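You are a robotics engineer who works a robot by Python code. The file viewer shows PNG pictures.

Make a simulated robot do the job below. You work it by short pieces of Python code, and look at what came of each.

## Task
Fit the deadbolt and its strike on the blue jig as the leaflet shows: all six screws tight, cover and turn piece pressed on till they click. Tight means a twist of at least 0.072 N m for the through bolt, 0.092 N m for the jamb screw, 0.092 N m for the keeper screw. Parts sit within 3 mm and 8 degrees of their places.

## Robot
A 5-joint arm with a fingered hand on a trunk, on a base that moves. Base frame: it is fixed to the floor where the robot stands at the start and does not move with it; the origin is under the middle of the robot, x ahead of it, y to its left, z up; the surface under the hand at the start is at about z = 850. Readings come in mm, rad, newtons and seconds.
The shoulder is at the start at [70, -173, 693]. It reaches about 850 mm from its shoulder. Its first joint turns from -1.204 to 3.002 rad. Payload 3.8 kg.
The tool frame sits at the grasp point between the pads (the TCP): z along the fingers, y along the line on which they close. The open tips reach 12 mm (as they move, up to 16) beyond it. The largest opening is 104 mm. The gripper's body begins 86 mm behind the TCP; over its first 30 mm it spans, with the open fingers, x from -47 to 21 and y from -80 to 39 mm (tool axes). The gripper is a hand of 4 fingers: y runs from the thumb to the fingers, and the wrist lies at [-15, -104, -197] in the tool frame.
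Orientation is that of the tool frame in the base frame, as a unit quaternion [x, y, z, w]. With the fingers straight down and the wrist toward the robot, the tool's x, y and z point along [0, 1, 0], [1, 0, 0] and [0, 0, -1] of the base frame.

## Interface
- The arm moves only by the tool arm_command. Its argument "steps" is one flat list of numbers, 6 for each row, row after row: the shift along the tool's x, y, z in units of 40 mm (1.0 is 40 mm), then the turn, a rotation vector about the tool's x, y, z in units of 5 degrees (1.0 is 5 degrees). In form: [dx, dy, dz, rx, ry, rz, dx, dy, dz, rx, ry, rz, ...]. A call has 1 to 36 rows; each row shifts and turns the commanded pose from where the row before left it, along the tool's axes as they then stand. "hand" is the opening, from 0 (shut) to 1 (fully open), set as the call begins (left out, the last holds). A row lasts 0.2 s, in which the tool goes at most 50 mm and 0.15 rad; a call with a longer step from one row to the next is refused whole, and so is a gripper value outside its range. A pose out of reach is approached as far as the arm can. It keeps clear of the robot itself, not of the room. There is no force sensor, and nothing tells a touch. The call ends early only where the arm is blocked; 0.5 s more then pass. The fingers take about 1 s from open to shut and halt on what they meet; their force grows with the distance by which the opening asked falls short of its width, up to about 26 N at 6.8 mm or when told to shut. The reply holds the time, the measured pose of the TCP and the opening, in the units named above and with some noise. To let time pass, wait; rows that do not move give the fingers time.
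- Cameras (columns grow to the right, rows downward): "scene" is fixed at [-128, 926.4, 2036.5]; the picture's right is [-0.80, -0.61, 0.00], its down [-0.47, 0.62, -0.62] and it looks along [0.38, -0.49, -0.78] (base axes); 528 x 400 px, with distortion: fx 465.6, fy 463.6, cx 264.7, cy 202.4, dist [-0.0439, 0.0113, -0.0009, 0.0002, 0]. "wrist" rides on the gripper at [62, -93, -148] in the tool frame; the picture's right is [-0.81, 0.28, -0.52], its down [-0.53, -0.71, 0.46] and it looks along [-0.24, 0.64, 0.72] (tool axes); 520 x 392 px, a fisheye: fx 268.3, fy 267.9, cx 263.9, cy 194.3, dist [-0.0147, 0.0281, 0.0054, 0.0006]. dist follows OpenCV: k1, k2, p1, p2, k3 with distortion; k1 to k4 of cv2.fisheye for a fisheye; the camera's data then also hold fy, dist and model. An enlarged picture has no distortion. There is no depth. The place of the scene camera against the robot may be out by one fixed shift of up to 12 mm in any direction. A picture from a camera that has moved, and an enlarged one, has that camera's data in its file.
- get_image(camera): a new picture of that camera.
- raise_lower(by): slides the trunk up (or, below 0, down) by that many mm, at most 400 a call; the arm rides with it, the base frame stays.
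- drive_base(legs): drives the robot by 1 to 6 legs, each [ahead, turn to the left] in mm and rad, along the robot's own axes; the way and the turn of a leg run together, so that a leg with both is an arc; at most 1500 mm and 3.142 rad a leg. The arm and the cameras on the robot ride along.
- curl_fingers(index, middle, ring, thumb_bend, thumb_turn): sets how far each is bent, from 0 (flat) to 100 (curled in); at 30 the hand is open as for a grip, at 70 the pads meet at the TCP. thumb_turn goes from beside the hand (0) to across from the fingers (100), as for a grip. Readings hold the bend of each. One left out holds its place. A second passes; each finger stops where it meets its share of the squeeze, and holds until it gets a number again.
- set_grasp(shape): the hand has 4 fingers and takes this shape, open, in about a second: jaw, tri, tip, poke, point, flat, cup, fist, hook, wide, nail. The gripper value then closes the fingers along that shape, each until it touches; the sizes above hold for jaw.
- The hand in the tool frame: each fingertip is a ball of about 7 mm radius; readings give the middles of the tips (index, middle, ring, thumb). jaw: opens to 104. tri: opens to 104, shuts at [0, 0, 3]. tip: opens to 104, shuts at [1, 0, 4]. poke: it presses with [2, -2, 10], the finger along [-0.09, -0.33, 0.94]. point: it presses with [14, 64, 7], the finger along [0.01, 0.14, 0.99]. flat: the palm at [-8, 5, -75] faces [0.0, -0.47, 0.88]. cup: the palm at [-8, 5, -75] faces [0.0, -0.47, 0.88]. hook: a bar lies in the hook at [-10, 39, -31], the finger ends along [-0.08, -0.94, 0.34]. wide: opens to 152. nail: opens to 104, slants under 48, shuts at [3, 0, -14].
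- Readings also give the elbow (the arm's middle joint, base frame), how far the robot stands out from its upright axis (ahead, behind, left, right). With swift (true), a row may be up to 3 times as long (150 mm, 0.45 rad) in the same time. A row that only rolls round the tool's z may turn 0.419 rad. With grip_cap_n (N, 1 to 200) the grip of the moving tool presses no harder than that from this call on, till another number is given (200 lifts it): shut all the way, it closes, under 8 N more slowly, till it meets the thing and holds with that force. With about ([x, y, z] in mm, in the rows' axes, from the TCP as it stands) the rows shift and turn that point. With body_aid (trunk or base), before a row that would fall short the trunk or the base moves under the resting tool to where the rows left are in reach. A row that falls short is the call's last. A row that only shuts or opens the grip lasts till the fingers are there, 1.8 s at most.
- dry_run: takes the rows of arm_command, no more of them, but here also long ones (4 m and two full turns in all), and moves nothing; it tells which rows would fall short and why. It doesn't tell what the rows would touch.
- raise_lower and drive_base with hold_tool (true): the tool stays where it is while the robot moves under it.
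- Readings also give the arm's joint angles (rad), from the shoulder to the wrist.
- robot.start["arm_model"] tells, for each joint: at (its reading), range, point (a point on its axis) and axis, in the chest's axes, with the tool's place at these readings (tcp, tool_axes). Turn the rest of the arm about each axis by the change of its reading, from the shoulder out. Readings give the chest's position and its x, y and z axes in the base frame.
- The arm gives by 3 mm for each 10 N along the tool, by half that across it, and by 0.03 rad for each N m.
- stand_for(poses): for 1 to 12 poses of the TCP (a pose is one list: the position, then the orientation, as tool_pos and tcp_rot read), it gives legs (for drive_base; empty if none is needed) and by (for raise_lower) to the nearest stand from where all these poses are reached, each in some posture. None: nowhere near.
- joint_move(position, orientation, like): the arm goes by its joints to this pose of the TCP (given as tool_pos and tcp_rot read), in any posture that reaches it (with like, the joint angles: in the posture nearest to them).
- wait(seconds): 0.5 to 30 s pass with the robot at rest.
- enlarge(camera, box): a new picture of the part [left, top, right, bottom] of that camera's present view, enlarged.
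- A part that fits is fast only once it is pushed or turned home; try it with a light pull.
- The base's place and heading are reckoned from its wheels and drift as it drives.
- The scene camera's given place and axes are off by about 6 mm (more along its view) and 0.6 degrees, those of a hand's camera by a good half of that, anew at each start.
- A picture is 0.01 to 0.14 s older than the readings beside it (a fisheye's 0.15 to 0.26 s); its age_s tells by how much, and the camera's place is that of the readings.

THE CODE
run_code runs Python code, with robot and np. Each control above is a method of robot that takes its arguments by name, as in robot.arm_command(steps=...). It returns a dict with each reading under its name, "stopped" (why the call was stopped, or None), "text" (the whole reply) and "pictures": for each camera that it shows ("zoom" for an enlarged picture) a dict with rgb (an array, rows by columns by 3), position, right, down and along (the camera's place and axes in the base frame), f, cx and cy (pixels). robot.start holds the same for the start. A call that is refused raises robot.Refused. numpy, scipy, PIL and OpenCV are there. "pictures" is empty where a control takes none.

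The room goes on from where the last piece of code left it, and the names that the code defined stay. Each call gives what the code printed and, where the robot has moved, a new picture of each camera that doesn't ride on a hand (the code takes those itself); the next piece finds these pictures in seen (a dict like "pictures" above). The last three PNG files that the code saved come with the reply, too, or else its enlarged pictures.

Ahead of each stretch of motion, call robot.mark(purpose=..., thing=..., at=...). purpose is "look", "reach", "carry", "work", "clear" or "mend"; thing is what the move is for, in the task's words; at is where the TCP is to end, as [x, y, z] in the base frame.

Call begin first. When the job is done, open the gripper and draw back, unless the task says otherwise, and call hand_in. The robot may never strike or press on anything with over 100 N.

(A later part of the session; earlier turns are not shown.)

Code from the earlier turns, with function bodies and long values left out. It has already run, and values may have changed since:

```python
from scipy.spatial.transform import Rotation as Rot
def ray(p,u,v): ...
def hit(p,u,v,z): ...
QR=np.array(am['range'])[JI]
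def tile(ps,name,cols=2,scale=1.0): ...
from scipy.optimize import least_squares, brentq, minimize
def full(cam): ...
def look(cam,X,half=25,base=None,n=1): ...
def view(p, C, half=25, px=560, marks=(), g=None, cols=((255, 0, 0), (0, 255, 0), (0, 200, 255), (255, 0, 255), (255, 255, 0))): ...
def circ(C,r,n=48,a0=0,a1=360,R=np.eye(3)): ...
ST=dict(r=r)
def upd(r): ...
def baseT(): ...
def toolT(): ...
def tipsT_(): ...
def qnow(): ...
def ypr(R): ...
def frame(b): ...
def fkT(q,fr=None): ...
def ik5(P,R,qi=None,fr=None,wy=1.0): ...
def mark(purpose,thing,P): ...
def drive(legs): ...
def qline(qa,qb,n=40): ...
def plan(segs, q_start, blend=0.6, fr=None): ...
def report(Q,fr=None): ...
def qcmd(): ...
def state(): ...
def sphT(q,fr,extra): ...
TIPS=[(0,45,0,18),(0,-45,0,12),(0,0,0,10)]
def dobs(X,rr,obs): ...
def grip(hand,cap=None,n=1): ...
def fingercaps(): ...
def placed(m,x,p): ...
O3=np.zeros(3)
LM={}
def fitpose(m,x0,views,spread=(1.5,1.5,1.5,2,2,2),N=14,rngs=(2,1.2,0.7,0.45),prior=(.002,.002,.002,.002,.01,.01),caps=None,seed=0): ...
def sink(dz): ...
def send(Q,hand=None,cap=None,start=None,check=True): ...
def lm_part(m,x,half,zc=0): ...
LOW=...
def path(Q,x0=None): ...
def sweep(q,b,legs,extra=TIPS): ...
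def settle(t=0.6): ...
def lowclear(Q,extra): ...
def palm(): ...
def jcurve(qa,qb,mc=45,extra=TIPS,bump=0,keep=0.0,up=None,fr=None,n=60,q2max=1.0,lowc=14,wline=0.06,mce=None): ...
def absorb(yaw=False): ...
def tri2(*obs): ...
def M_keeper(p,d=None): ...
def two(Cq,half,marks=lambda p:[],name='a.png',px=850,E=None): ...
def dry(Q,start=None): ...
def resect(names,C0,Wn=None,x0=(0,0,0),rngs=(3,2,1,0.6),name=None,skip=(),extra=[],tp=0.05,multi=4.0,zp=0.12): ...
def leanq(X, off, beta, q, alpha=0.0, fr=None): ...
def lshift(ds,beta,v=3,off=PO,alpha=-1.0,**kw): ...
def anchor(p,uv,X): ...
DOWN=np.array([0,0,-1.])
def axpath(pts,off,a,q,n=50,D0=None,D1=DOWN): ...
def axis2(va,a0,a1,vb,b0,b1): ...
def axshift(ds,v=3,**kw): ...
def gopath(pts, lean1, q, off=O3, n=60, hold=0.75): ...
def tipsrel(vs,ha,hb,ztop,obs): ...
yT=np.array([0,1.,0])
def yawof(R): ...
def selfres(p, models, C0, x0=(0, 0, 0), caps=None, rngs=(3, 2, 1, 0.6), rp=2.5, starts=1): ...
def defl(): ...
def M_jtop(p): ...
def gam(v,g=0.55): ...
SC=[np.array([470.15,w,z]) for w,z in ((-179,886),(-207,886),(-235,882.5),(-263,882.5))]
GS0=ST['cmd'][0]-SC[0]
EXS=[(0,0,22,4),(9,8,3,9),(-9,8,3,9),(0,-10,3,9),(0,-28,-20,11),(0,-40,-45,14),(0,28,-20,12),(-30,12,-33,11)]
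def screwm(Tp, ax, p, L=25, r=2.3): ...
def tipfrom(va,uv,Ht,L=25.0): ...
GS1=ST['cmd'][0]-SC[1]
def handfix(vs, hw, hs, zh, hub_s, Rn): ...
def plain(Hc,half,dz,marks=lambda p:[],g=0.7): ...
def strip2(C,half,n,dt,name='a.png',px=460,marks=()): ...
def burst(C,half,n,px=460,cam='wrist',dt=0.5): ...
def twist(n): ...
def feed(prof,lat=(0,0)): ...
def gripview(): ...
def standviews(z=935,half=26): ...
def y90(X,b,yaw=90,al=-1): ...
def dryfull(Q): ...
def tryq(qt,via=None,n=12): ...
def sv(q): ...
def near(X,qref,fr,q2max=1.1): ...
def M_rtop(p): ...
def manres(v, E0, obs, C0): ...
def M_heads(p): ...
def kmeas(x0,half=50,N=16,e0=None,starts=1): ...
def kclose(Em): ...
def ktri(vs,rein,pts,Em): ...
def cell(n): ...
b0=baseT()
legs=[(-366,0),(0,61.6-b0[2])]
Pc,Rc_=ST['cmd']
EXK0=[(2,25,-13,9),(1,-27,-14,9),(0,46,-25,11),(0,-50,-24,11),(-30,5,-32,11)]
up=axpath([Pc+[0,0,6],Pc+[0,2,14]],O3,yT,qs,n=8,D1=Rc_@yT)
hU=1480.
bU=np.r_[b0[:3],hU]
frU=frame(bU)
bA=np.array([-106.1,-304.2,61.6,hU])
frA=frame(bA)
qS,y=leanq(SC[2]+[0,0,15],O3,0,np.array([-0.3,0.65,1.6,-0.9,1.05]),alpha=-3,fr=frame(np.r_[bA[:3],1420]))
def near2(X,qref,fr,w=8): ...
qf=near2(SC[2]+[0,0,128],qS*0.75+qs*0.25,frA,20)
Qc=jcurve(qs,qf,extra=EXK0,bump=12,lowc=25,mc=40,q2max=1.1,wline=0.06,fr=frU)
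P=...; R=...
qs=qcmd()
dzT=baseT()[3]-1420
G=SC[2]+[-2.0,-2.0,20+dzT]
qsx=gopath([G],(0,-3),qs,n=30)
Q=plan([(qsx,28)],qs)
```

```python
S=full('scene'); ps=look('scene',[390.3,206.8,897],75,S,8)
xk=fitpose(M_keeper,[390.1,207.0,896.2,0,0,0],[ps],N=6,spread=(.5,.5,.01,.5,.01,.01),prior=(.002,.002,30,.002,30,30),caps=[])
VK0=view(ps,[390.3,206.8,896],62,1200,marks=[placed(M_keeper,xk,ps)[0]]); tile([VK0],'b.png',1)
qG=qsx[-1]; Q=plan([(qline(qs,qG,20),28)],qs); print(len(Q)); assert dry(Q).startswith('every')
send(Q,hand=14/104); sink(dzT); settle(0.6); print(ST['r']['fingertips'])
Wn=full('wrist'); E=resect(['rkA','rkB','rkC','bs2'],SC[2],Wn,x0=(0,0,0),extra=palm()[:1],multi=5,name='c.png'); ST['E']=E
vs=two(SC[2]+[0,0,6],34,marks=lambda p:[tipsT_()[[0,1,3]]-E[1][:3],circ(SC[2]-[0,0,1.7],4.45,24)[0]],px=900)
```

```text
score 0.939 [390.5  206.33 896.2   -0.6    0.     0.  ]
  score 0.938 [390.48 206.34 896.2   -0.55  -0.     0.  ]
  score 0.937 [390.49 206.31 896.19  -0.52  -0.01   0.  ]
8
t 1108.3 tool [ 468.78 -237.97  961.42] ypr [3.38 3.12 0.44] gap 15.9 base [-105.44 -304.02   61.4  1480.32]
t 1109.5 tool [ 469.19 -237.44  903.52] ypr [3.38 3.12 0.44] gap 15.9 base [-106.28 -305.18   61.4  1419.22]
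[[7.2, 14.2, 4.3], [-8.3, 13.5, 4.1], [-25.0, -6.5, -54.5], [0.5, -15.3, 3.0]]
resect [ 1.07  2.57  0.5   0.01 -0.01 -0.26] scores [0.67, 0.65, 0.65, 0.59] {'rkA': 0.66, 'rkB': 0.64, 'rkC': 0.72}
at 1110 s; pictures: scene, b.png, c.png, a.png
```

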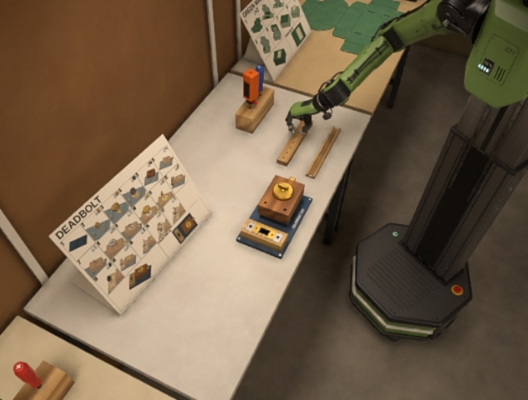

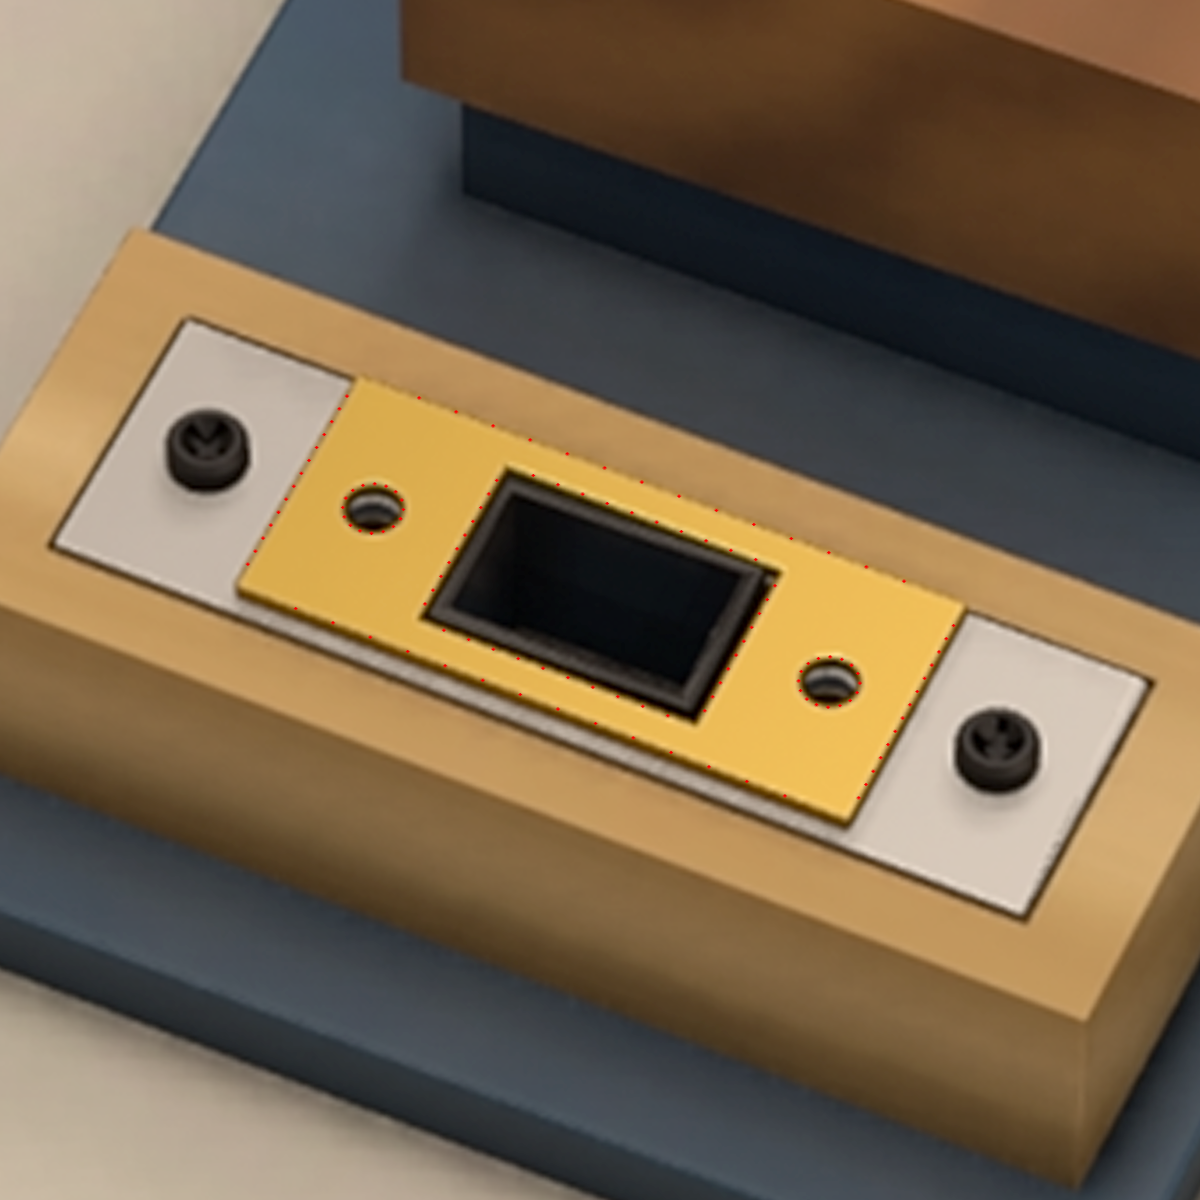

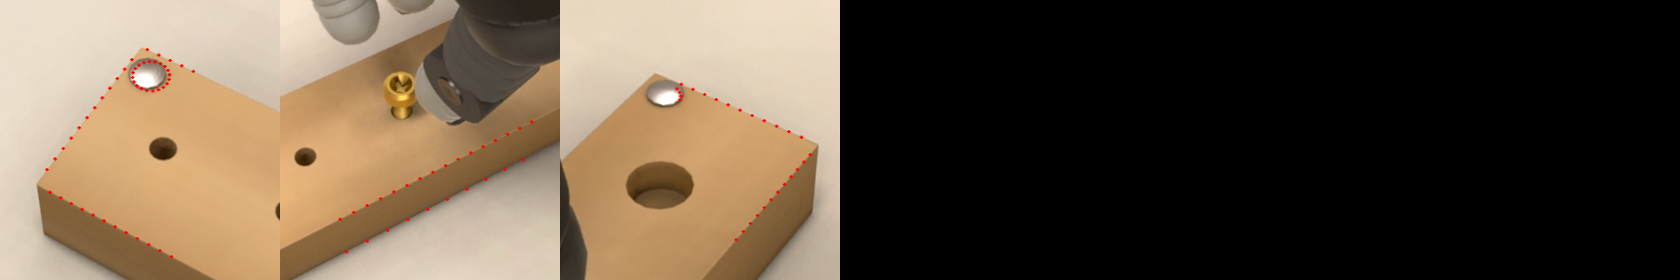

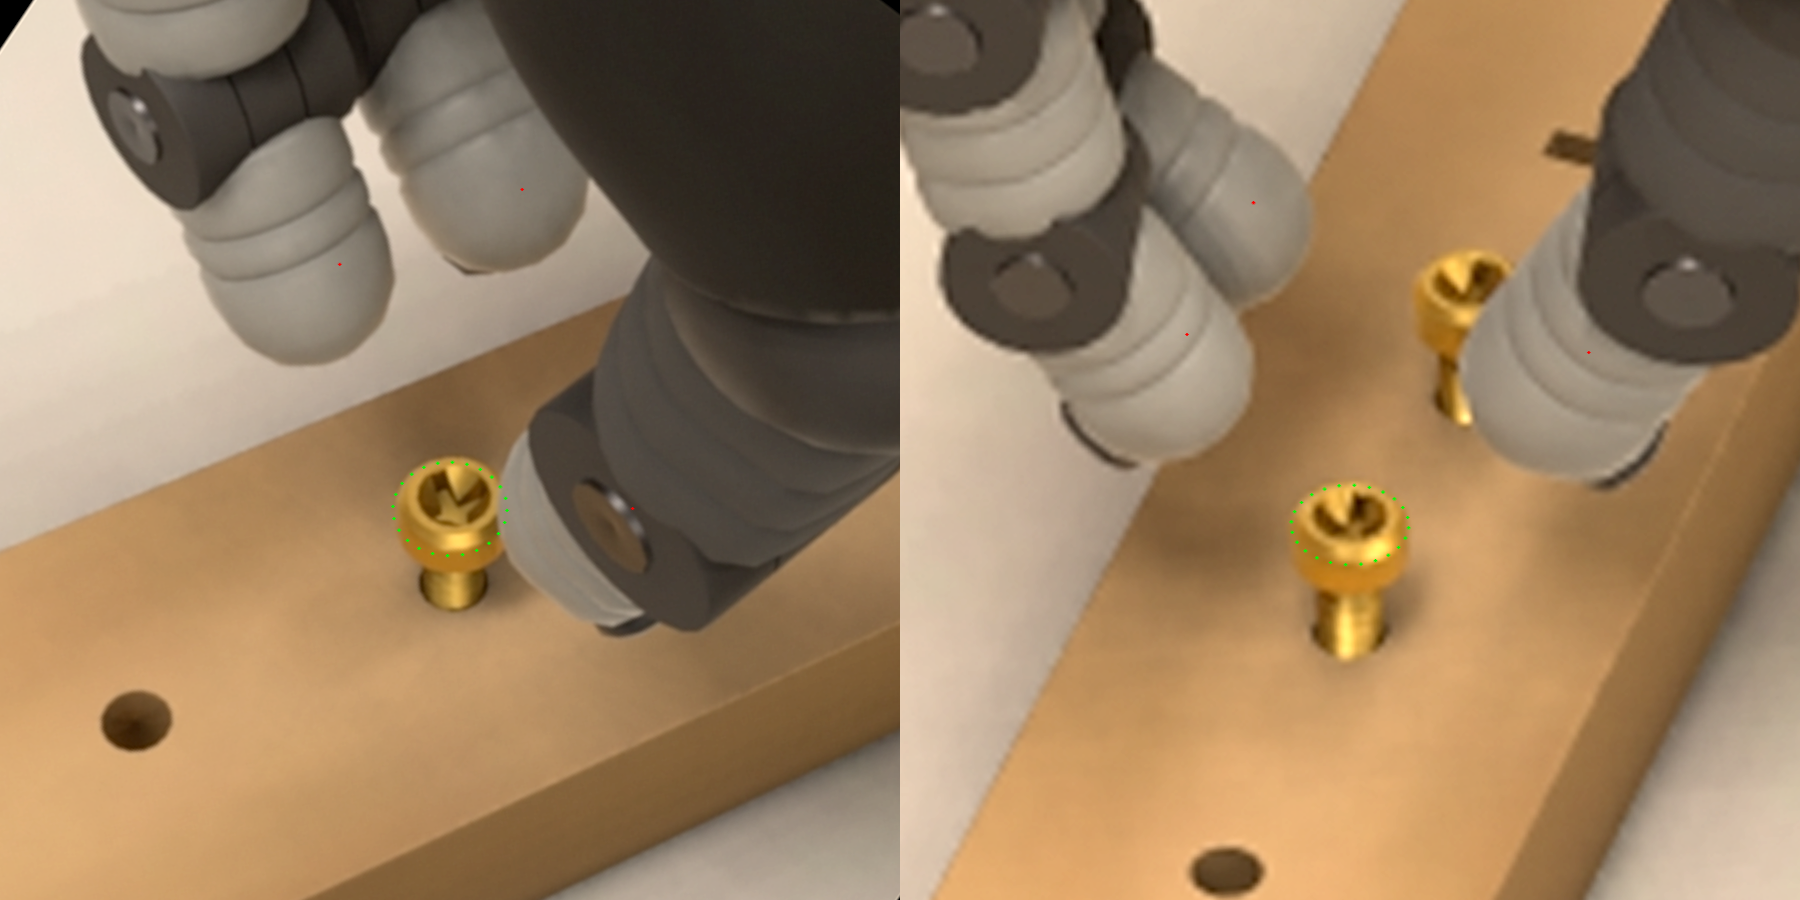

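```python
o,Rh=tipsrel(vs,(453,495),(450,516),882.6,[((303,275),(266,374)),((495,183),(328,224)),((590,535),(655,388))])
print('reported',((tipsT_()[[0,1,3]]-E[1][:3]-(SC[2]-[0,0,3.2]))@Rh).round(1))
va,vb=vs; print(tri2((va,(453,495)),(vb,(450,516))),tri2((va,(136,720)),(vb,(327,871))),tri2((va,(453,585)),(vb,(450,634))))
print(GS0,GS1,ST['cmd'][0]-E[1][:3]-SC[2])
```

```text
head [ 469.78 -234.05  882.6 ]
index [ 482.42 -228.08  898.66] 0.15 [  5.2  13.  -19.3]
middle [ 483.34 -244.7   899.41] 0.12 [-11.4  12.9 -20. ]
thumb [ 453.7  -236.28  897.86] 0.78 [ -1.3 -16.2 -18.5]
reported [[  2.3  12.1 -20. ]
 [-13.2  11.4 -20.1]
 [ -4.4 -17.4 -19.7]]
(array([ 470.447, -235.488,  881.412]), [np.float64(0.2513490695027803), np.float64(0.2513490695028244)]) (array([ 470.356, -207.364,  869.459]), [np.float64(0.15318876475336368), np.float64(0.15318876475344037)]) (array([ 470.34 , -235.438,  869.097]), [np.float64(0.10780766351918705), np.float64(0.10780766351926059)])
[-2.515 -3.215 -0.114] [-2.747 -2.631 -1.224] [-3.071 -4.57  19.497]
at 1110 s; pictures: none, as the robot has not moved
```

```python
absorb()
d=2.6*Rh[:,0]+0.2*Rh[:,1]
lshift([d+[0,0,-6],[0,0,-10.5]],0,v=5.5,off=O3,alpha=-3); settle(0.5); defl()
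vs=two(SC[2]+[0,0,0],26,marks=lambda p:[tipsT_()[[0,1,3]],circ(SC[2]-[0,0,1.7],4.45,24)[0]],px=900)
```

```text
t 1111.3 tool [ 467.45 -237.74  885.11] ypr [10.61  2.92  0.63] gap 15.9 base [-107.35 -307.75   61.4  1418.71]
cmd [ 467.13 -236.96  885.5 ] defl [ 0.5  -0.91 -0.48] tips [[7.2, 14.2, 4.3], [-8.3, 13.5, 4.1], [-25.0, -6.5, -54.5], [0.5, -15.3, 3.0]] [64.0, 65.0, 95.0, 64.0, 100.0]
at 1112 s; pictures: scene, a.png
```

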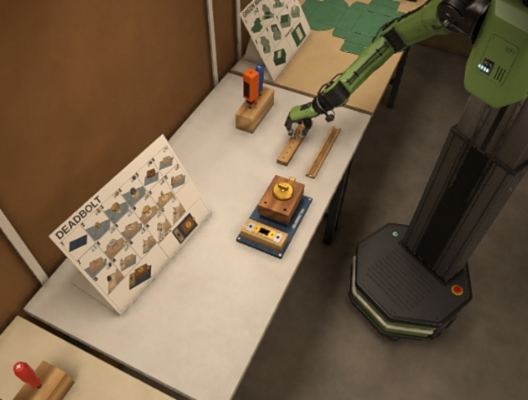

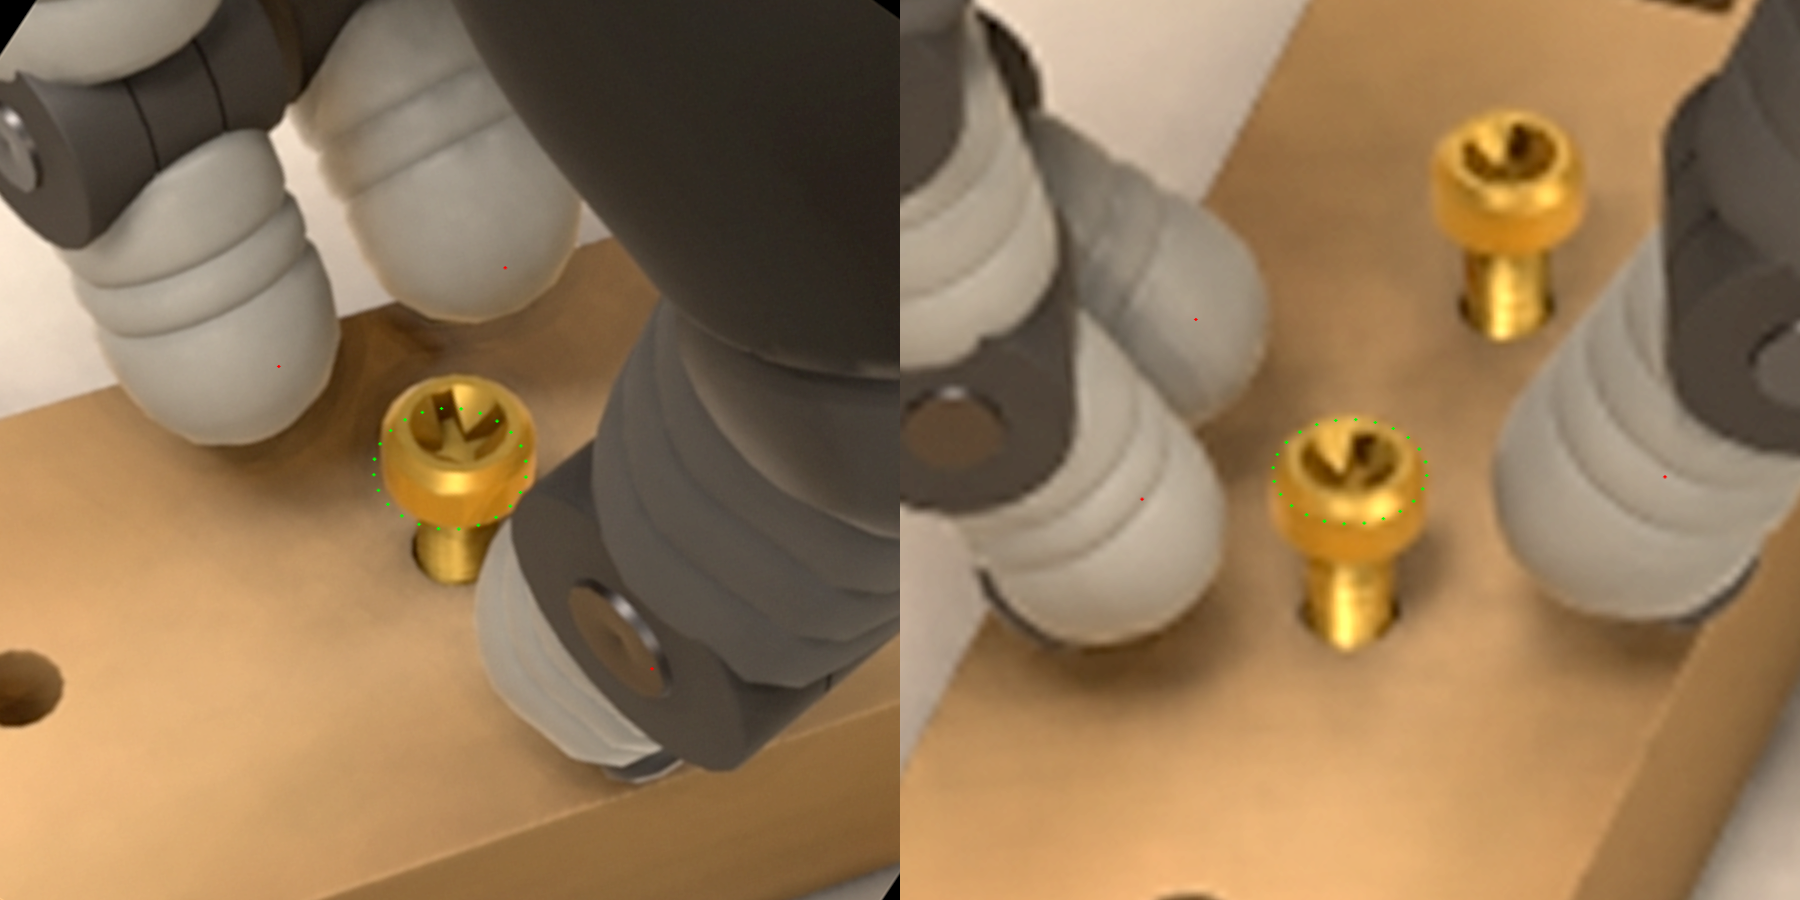

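```python
o,Rh=tipsrel(vs,(459,422),(448,461),882.3,[((224,330),(205,523)),((468,212),(250,312)),((600,640),(722,490))])
print('reported',((tipsT_()[[0,1,3]]-(SC[2]-[0,0,3.2]))@Rh).round(1))
```

```text
head [ 469.98 -234.25  882.3 ]
index [ 481.07 -223.8   883.01] 0.13 [ 8.2 12.8 -3.9]
middle [ 484.14 -240.49  883.8 ] 0.41 [-8.7 12.8 -4.7]
thumb [ 453.4  -236.02  882.81] 0.69 [  1.3 -16.6  -3.7]
reported [[  4.8  11.4  -2.2]
 [-10.7  10.7  -2.3]
 [ -1.9 -18.1  -1.9]]
at 1112 s; pictures: none, as the robot has not moved
```

```python
d=0.1*Rh[:,0]+0.0*Rh[:,1]; d[2]=-3.7
lshift([d,[0,0,-0.01]],0,v=2.5,off=O3,alpha=-3); defl()
grip(0,cap=2.5); settle(0.5); print(ST['r']['finger_gap'],ST['r']['fingertips']); GS2=ST['cmd'][0]-SC[2]; print(GS2)
KF=np.array([416.3,206.6,896.2]); KN=np.array([364.3,206.75,896.2])
mark('carry','keeper screw',KF+[0,0,16])
lshift([[0,0,5],[0,0,15]],0,v=5.1,off=O3,alpha=-3); settle(0.5); print(ST['r']['finger_gap'],ST['r']['fingertips'])
vs=two(SC[2]+[0,0,4],28,px=900)
```

```text
t 1112.6 tool [ 465.67 -237.48  883.11] ypr [11.85  2.83  0.74] gap 15.9 base [-105.76 -306.95   61.4  1419.31]
cmd [ 467.11 -236.86  881.79] defl [-1.44 -0.62  1.33] tips [[7.2, 14.2, 4.3], [-8.3, 13.5, 4.1], [-25.0, -6.5, -54.5], [0.6, -13.5, 2.5]] [64.0, 65.0, 95.0, 64.0, 100.0]
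t 1113.9 tool [ 465.39 -236.82  882.91] ypr [11.85  2.83  0.74] gap 0.0 base [-105.88 -307.03   61.4  1419.21]
[[9.5, 4.2, 4.7], [-8.9, 7.8, 5.7], [-24.7, -6.8, -57.6], [-0.2, -8.5, 3.6]] [70.0, 69.0, 96.0, 70.0, 100.0]
0.0 [[8.6, 3.4, 3.9], [-8.5, 7.6, 4.9], [-24.4, -7.0, -59.8], [0.0, -9.3, 4.0]]
[-3.039 -1.865 -0.713]
t 1115.6 tool [ 467.71 -236.46  901.21] ypr [4.12 3.04 0.54] gap 0.0 base [-106.66 -306.36   61.4  1419.41]
0.0 [[9.7, 1.9, 4.7], [-9.1, 7.8, 3.6], [-24.4, -7.0, -59.8], [0.0, -8.7, 2.5]]
at 1116 s; pictures: scene, a.png
```

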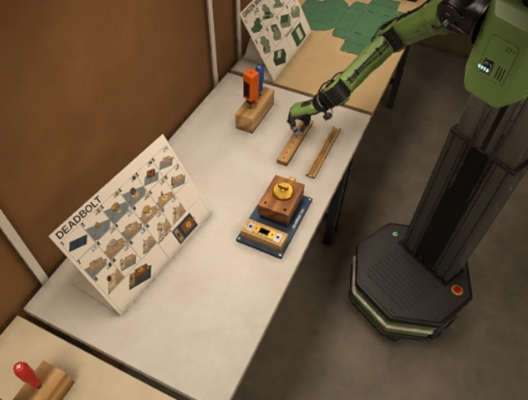

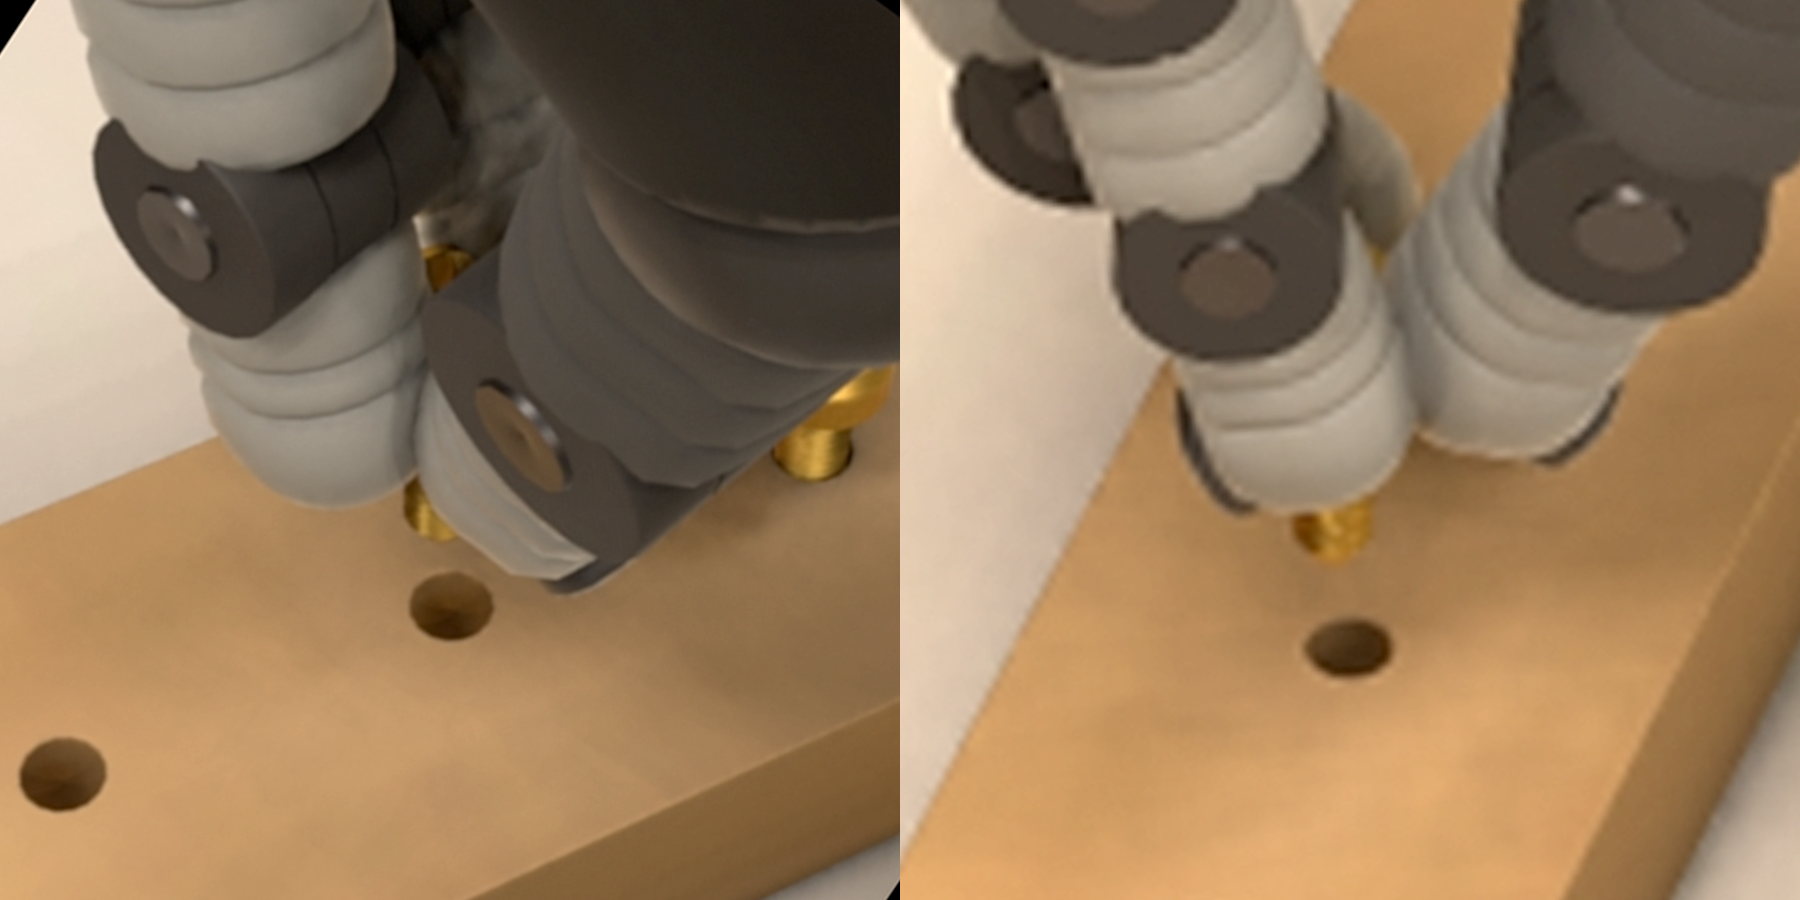

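```python
vs=two(SC[2]+[0,0,6],19,px=950); vs=[gam(v,0.6) for v in vs]; tile(vs,'a.png',2)
for p in vs: d=p['position']-SC[2]; print((d/np.linalg.norm(d)).round(2))
```

```text
[-0.52  0.27  0.81]
[-0.24  0.69  0.68]
at 1116 s; pictures: a.png
```

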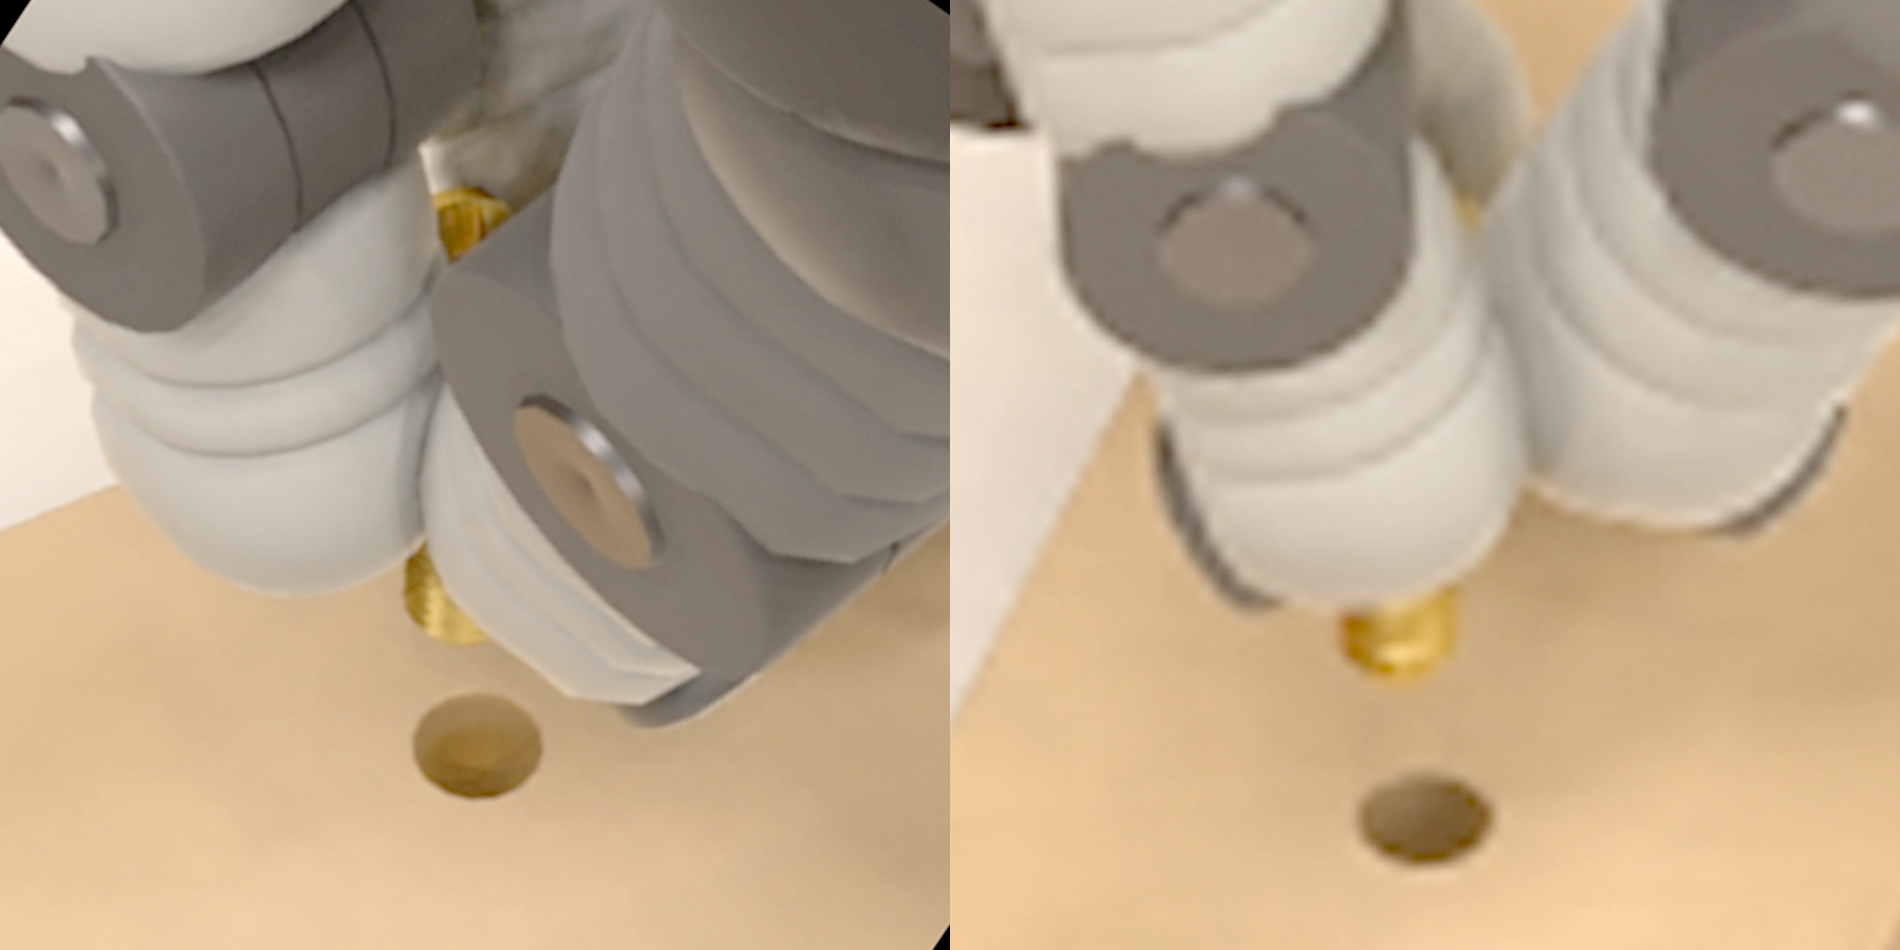

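```python
va,vb=vs; H1=hit(vb,475,818,869.4); print(H1); va=anchor(va,(477,746),H1)
Tp,ax=axis2(va,(460,600),(463,265),vb,(449,643),(466,265)); Ht,e=tri2((va,(463,265)),(vb,(466,265))); print('head',Ht.round(2),e,'len',np.linalg.norm(Ht-Tp))
Pc,Rc_=ST['cmd']; print(Pc, (tipsT_()[[0,1,3]]).round(1))
ax=(ax+DOWN*0.3); ax/=np.linalg.norm(ax)
a=ax@Rc_; off=(Tp-Pc)@Rc_; print(a,off); TipC=(Tp-va['position'])@Rc_; AxC=ax@Rc_
q=ik5(Pc,Rc_,qnow())
LOW['jamb']=([323,180,850.],[458,233,900])
for nm,pts in (('far',[[474,-180,912],[484,-30,962],[476,115,968],[445,190,938],KF+[1,0,14]]),):
    qsx=axpath(pts,off,a,q,n=70); Q=plan([(qsx,36)],q); report(Q); print(dry(Q)[:100])
    for q_ in Q: P,R=fkT(q_); print((P+R@off).round(),round(yawof(R)),q_.round(2),lowclear([q_],EXS))
```

```text
[ 470.24  -235.317  869.4  ]
tip [ 471.31 -235.08  878.97] [0.07 0.07] dir [ 0.039 -0.012 -0.999]
head [ 470.95 -235.06  900.4 ] [np.float64(0.7533472723791493), np.float64(0.7533472723793146)] len 21.43364294179423
[ 467.111 -236.865  901.787] [[ 469.3 -226.8  896.5]
 [ 476.5 -245.2  897.8]
 [ 459.3 -237.3  898. ]]
[-0.011 -0.023  1.   ] [ 1.476  3.119 23.011]
rows 16 clear (76, 'leaflet2') end [416.5 202.6 933.1] [52.76  0.29  1.45] [ 0.68  0.08  0.82 -0.84  0.12]
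every row is in reach
[ 472. -227.  884.] 3 [-0.41  0.77  1.82 -1.16  1.43] -1.8
[ 473. -205.  897.] 2 [-0.34  0.73  1.84 -1.24  1.39] 23.1
[ 475. -176.  914.] 2 [-0.24  0.69  1.85 -1.32  1.3 ] 40.4
[ 477. -143.  929.] 5 [-0.14  0.64  1.84 -1.36  1.2 ] 55.5
[ 479. -109.  941.] 8 [-0.05  0.59  1.82 -1.38  1.07] 68.0
[482. -75. 951.] 13 [ 0.05  0.54  1.77 -1.38  0.95] 83.0
[484. -39. 960.] 17 [ 0.14  0.48  1.71 -1.37  0.83] 66.3
[485.  -4. 966.] 21 [ 0.24  0.43  1.64 -1.35  0.71] 50.4
[485.  32. 970.] 26 [ 0.32  0.37  1.55 -1.31  0.6 ] 45.5
[483.  68. 971.] 31 [ 0.41  0.32  1.44 -1.26  0.5 ] 43.1
[478. 104. 969.] 36 [ 0.49  0.27  1.32 -1.19  0.4 ] 38.6
[470. 139. 962.] 40 [ 0.57  0.22  1.18 -1.11  0.31] 33.0
[458. 170. 950.] 45 [ 0.63  0.17  1.04 -1.02  0.24] 24.5
[441. 193. 933.] 49 [ 0.67  0.12  0.91 -0.93  0.18] 27.8
[424. 204. 917.] 52 [ 0.68  0.1   0.84 -0.86  0.14] 13.9
[417. 207. 910.] 53 [ 0.68  0.08  0.82 -0.84  0.12] 7.1
at 1116 s; pictures: scene
```

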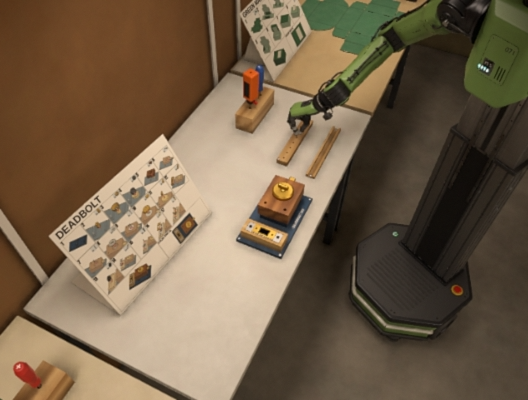

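```python
qsx=axpath([[474,-180,912],[484,-30,962],[476,115,968],[445,190,940],KF+[3,-0.5,19]],off,a,q,n=70); qs2=axpath([KF+[0,0,8]],off,a,qsx[-1],n=8)
Q=plan([(qsx,36),(qs2,7)],q); report(Q)
send(Q); settle(0.6); print(ST['r']['finger_gap'],ST['r']['fingertips'])
XK0=np.array([390.3,206.7,896.2,-0.35,0,0]); LM['kp']=lm_part(M_keeper,XK0,40)
ps=look('scene',[410,206.8,900],60,S,8); pw=look('wrist',[400,205,895],75,None,3)
pwf,E=selfres(pw,[M_jtop,LM['kp']['m']],[400,207,895],(0,0,0),caps=fingercaps()+palm()[:2],starts=20); ST['E']=E
vs=[view(p,[405,207,903],48,950,marks=[LM['kp']['m'](p)[0],M_rtop(p)[0][:64]]) for p in (pwf,ps)]; tile(vs,'a.png',2)
```

```text
rows 18 clear (77, 'leaflet2') end [415.5 202.6 927.1] [52.92  0.28  1.45] [ 0.69  0.08  0.79 -0.81  0.12]
t 1120.7 tool [415.23 204.55 928.51] ypr [52.98  0.25  1.4 ] gap 0.0 base [-106.74 -306.24   61.4  1419.41]
0.0 [[9.7, 1.9, 4.7], [-9.0, 6.3, 4.2], [-24.4, -7.0, -59.8], [-0.3, -6.9, 2.4]]
selfres [ 0.97  0.25  0.16  0.    0.02 -0.44] score 0.81 n 267
at 1121 s; pictures: scene, a.png
```

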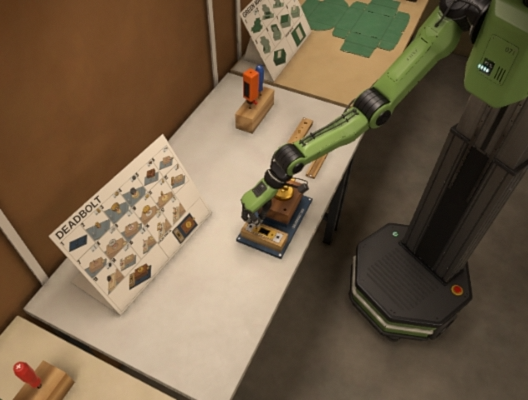

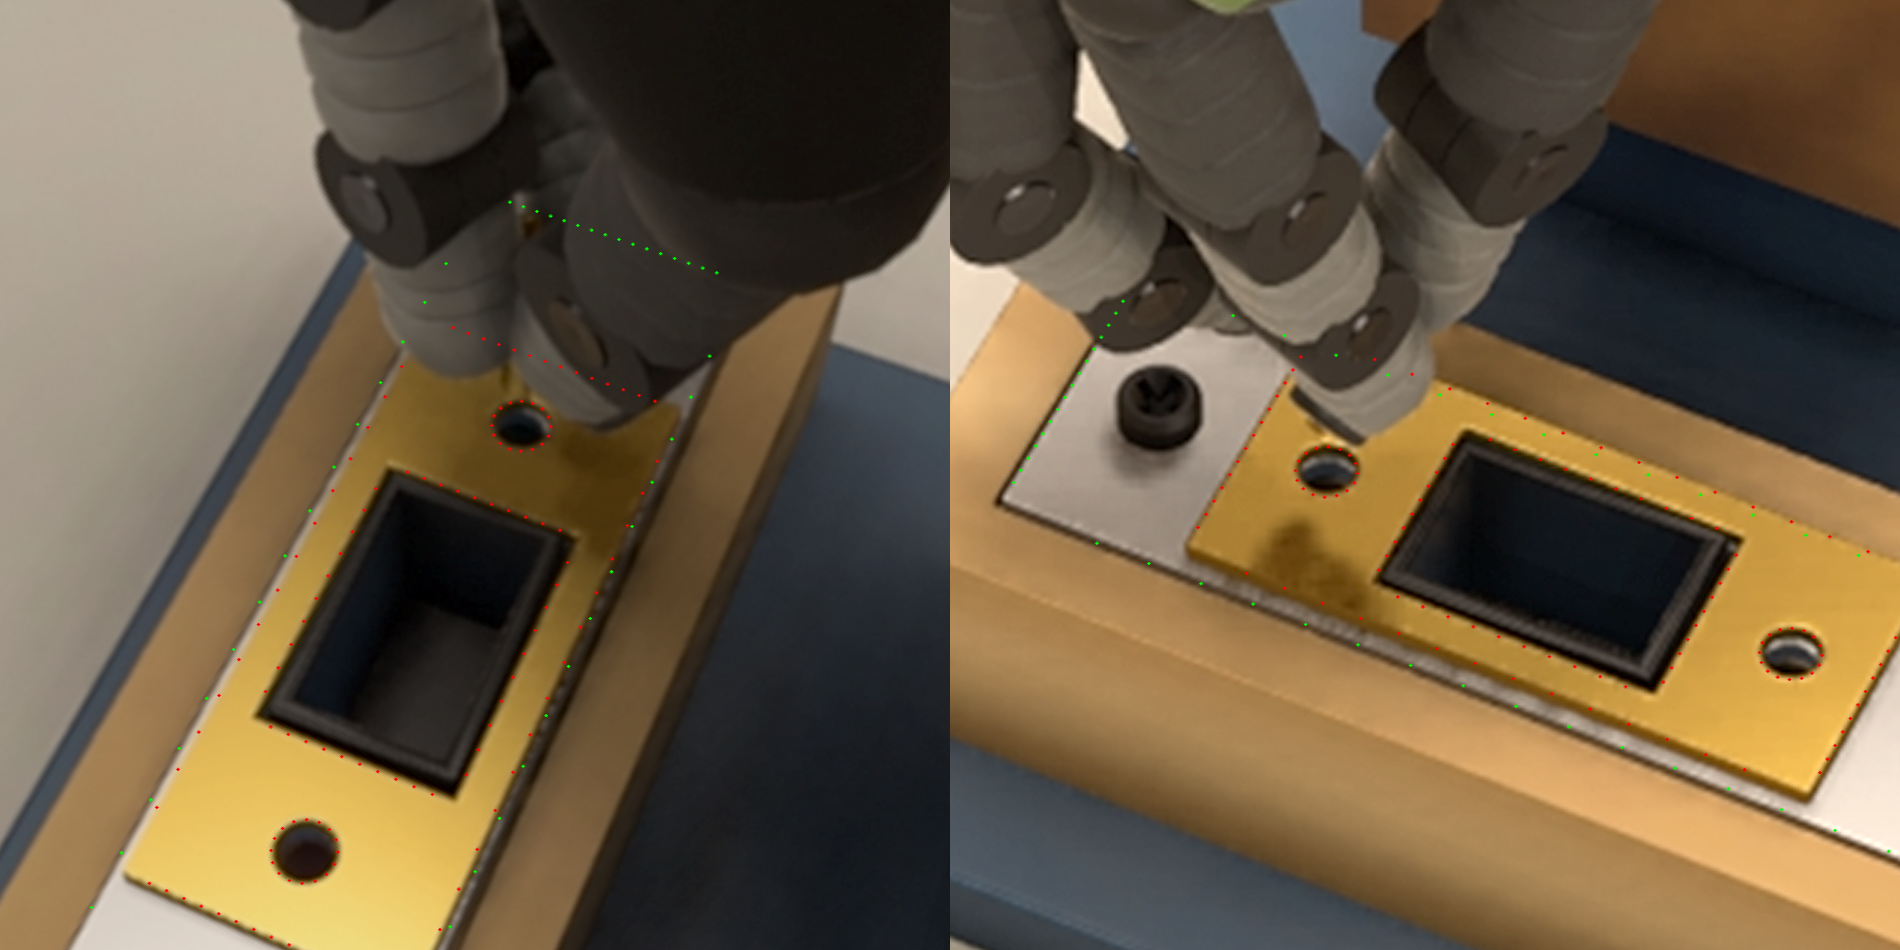

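```python
P,R=toolT(); Rn=Rot.from_rotvec(np.radians(ST['E'][1][3:])).as_matrix().T@R; Tn=pwf['position']+Rn@TipC; an=Rn@AxC; print('tip by the earlier picture',Tn.round(2),an.round(3))
vs=plain(KF,19,10,marks=lambda p:[screwm(Tn,an,p,L=21.5,r=2.2)],g=0.55)
for p in vs: d=p['position']-KF; print((d/np.linalg.norm(d)).round(2))
```

```text
tip by the earlier picture [414.91 207.06 905.  ] [-0.    -0.001 -1.   ]
[-0.5  -0.19  0.84]
[-0.26  0.52  0.81]
at 1121 s; pictures: a.png
```

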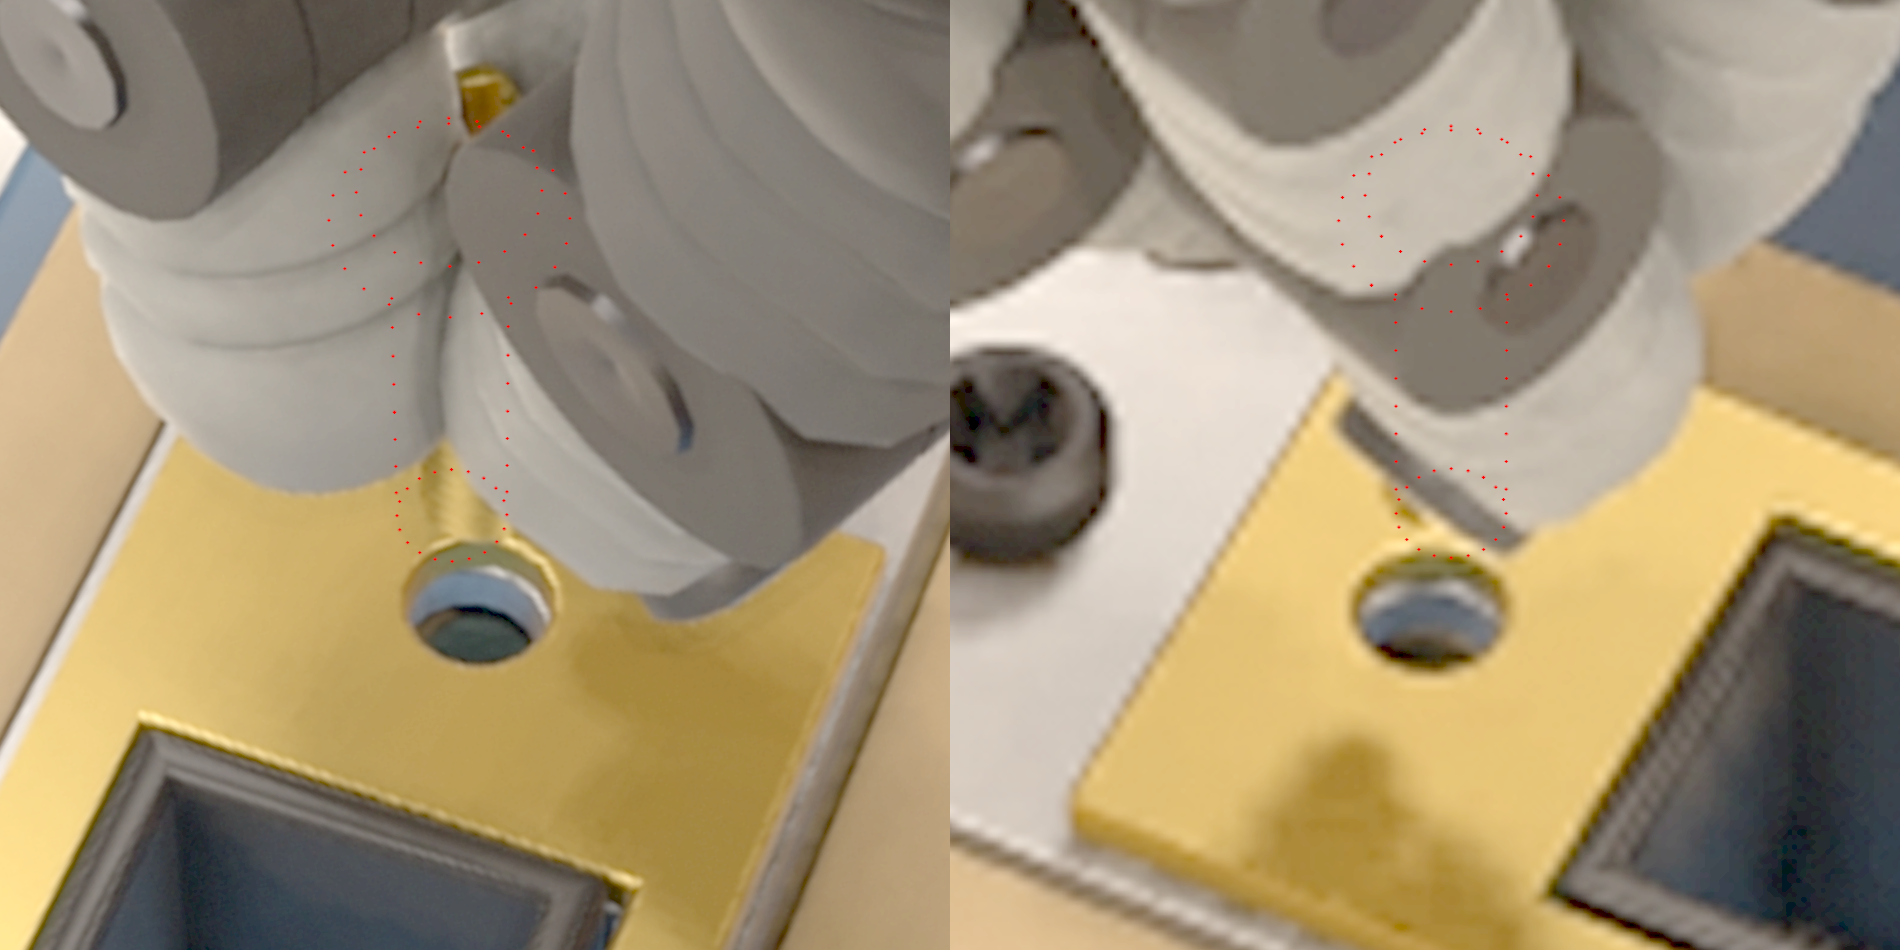

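```python
va,vb=vs; Hk=hit(vb,481,611,896.2); print(Hk); va=anchor(va,(480,600),Hk)
Tp,e=tri2((va,(475,497)),(vb,(487,500))); print((Tp-Hk).round(2),np.round(e,2))
d=ray(va,475,497); print((va['position']+d*np.linalg.norm(TipC)-Hk).round(2),np.linalg.norm(TipC),np.linalg.norm(Tp-va['position']))
def tipfrom(va,uv,Ht,L=25.0):
    d=ray(va,*uv); c=va['position']-Ht; b_=c@d; s=-b_+np.sqrt(b_*b_-c@c+L*L); return va['position']+s*d
d=ray(va,480,143); c=va['position']-Tp; b_=c@d; s=-b_-np.sqrt(b_*b_-c@c+21.5**2); Ht=va['position']+s*d; print((Ht-Tp).round(2))
```

```text
[416.263 206.08  896.2  ]
[-0.3   0.13  8.03] [0.04 0.04]
[-0.8  -0.09  8.9 ] 208.7399320163801 209.76318598328885
[ 1.47  0.35 21.45]
at 1121 s; pictures: none, as the robot has not moved
```

```python
mark('carry','keeper screw',ST['cmd'][0]+[0,0,-14])
axshift([[0.4,0.15,-2.5],[0,0,-5.0]],v=2.5); settle(0.5); defl()
vs=plain(KF,15,7,g=0.55)
```

```text
t 1122.5 tool [416.39 202.69 920.21] ypr [52.98  0.3   1.5 ] gap 0.0 base [-106.74 -306.24   61.4  1419.41]
cmd [415.89 202.79 919.61] defl [ 0.5 -0.1  0.7] tips [[9.7, 1.9, 4.7], [-9.0, 6.3, 4.2], [-24.4, -7.0, -59.8], [-0.3, -6.9, 2.4]] [70.0, 70.0, 98.0, 70.0, 100.0]
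at 1123 s; pictures: scene, a.png
```

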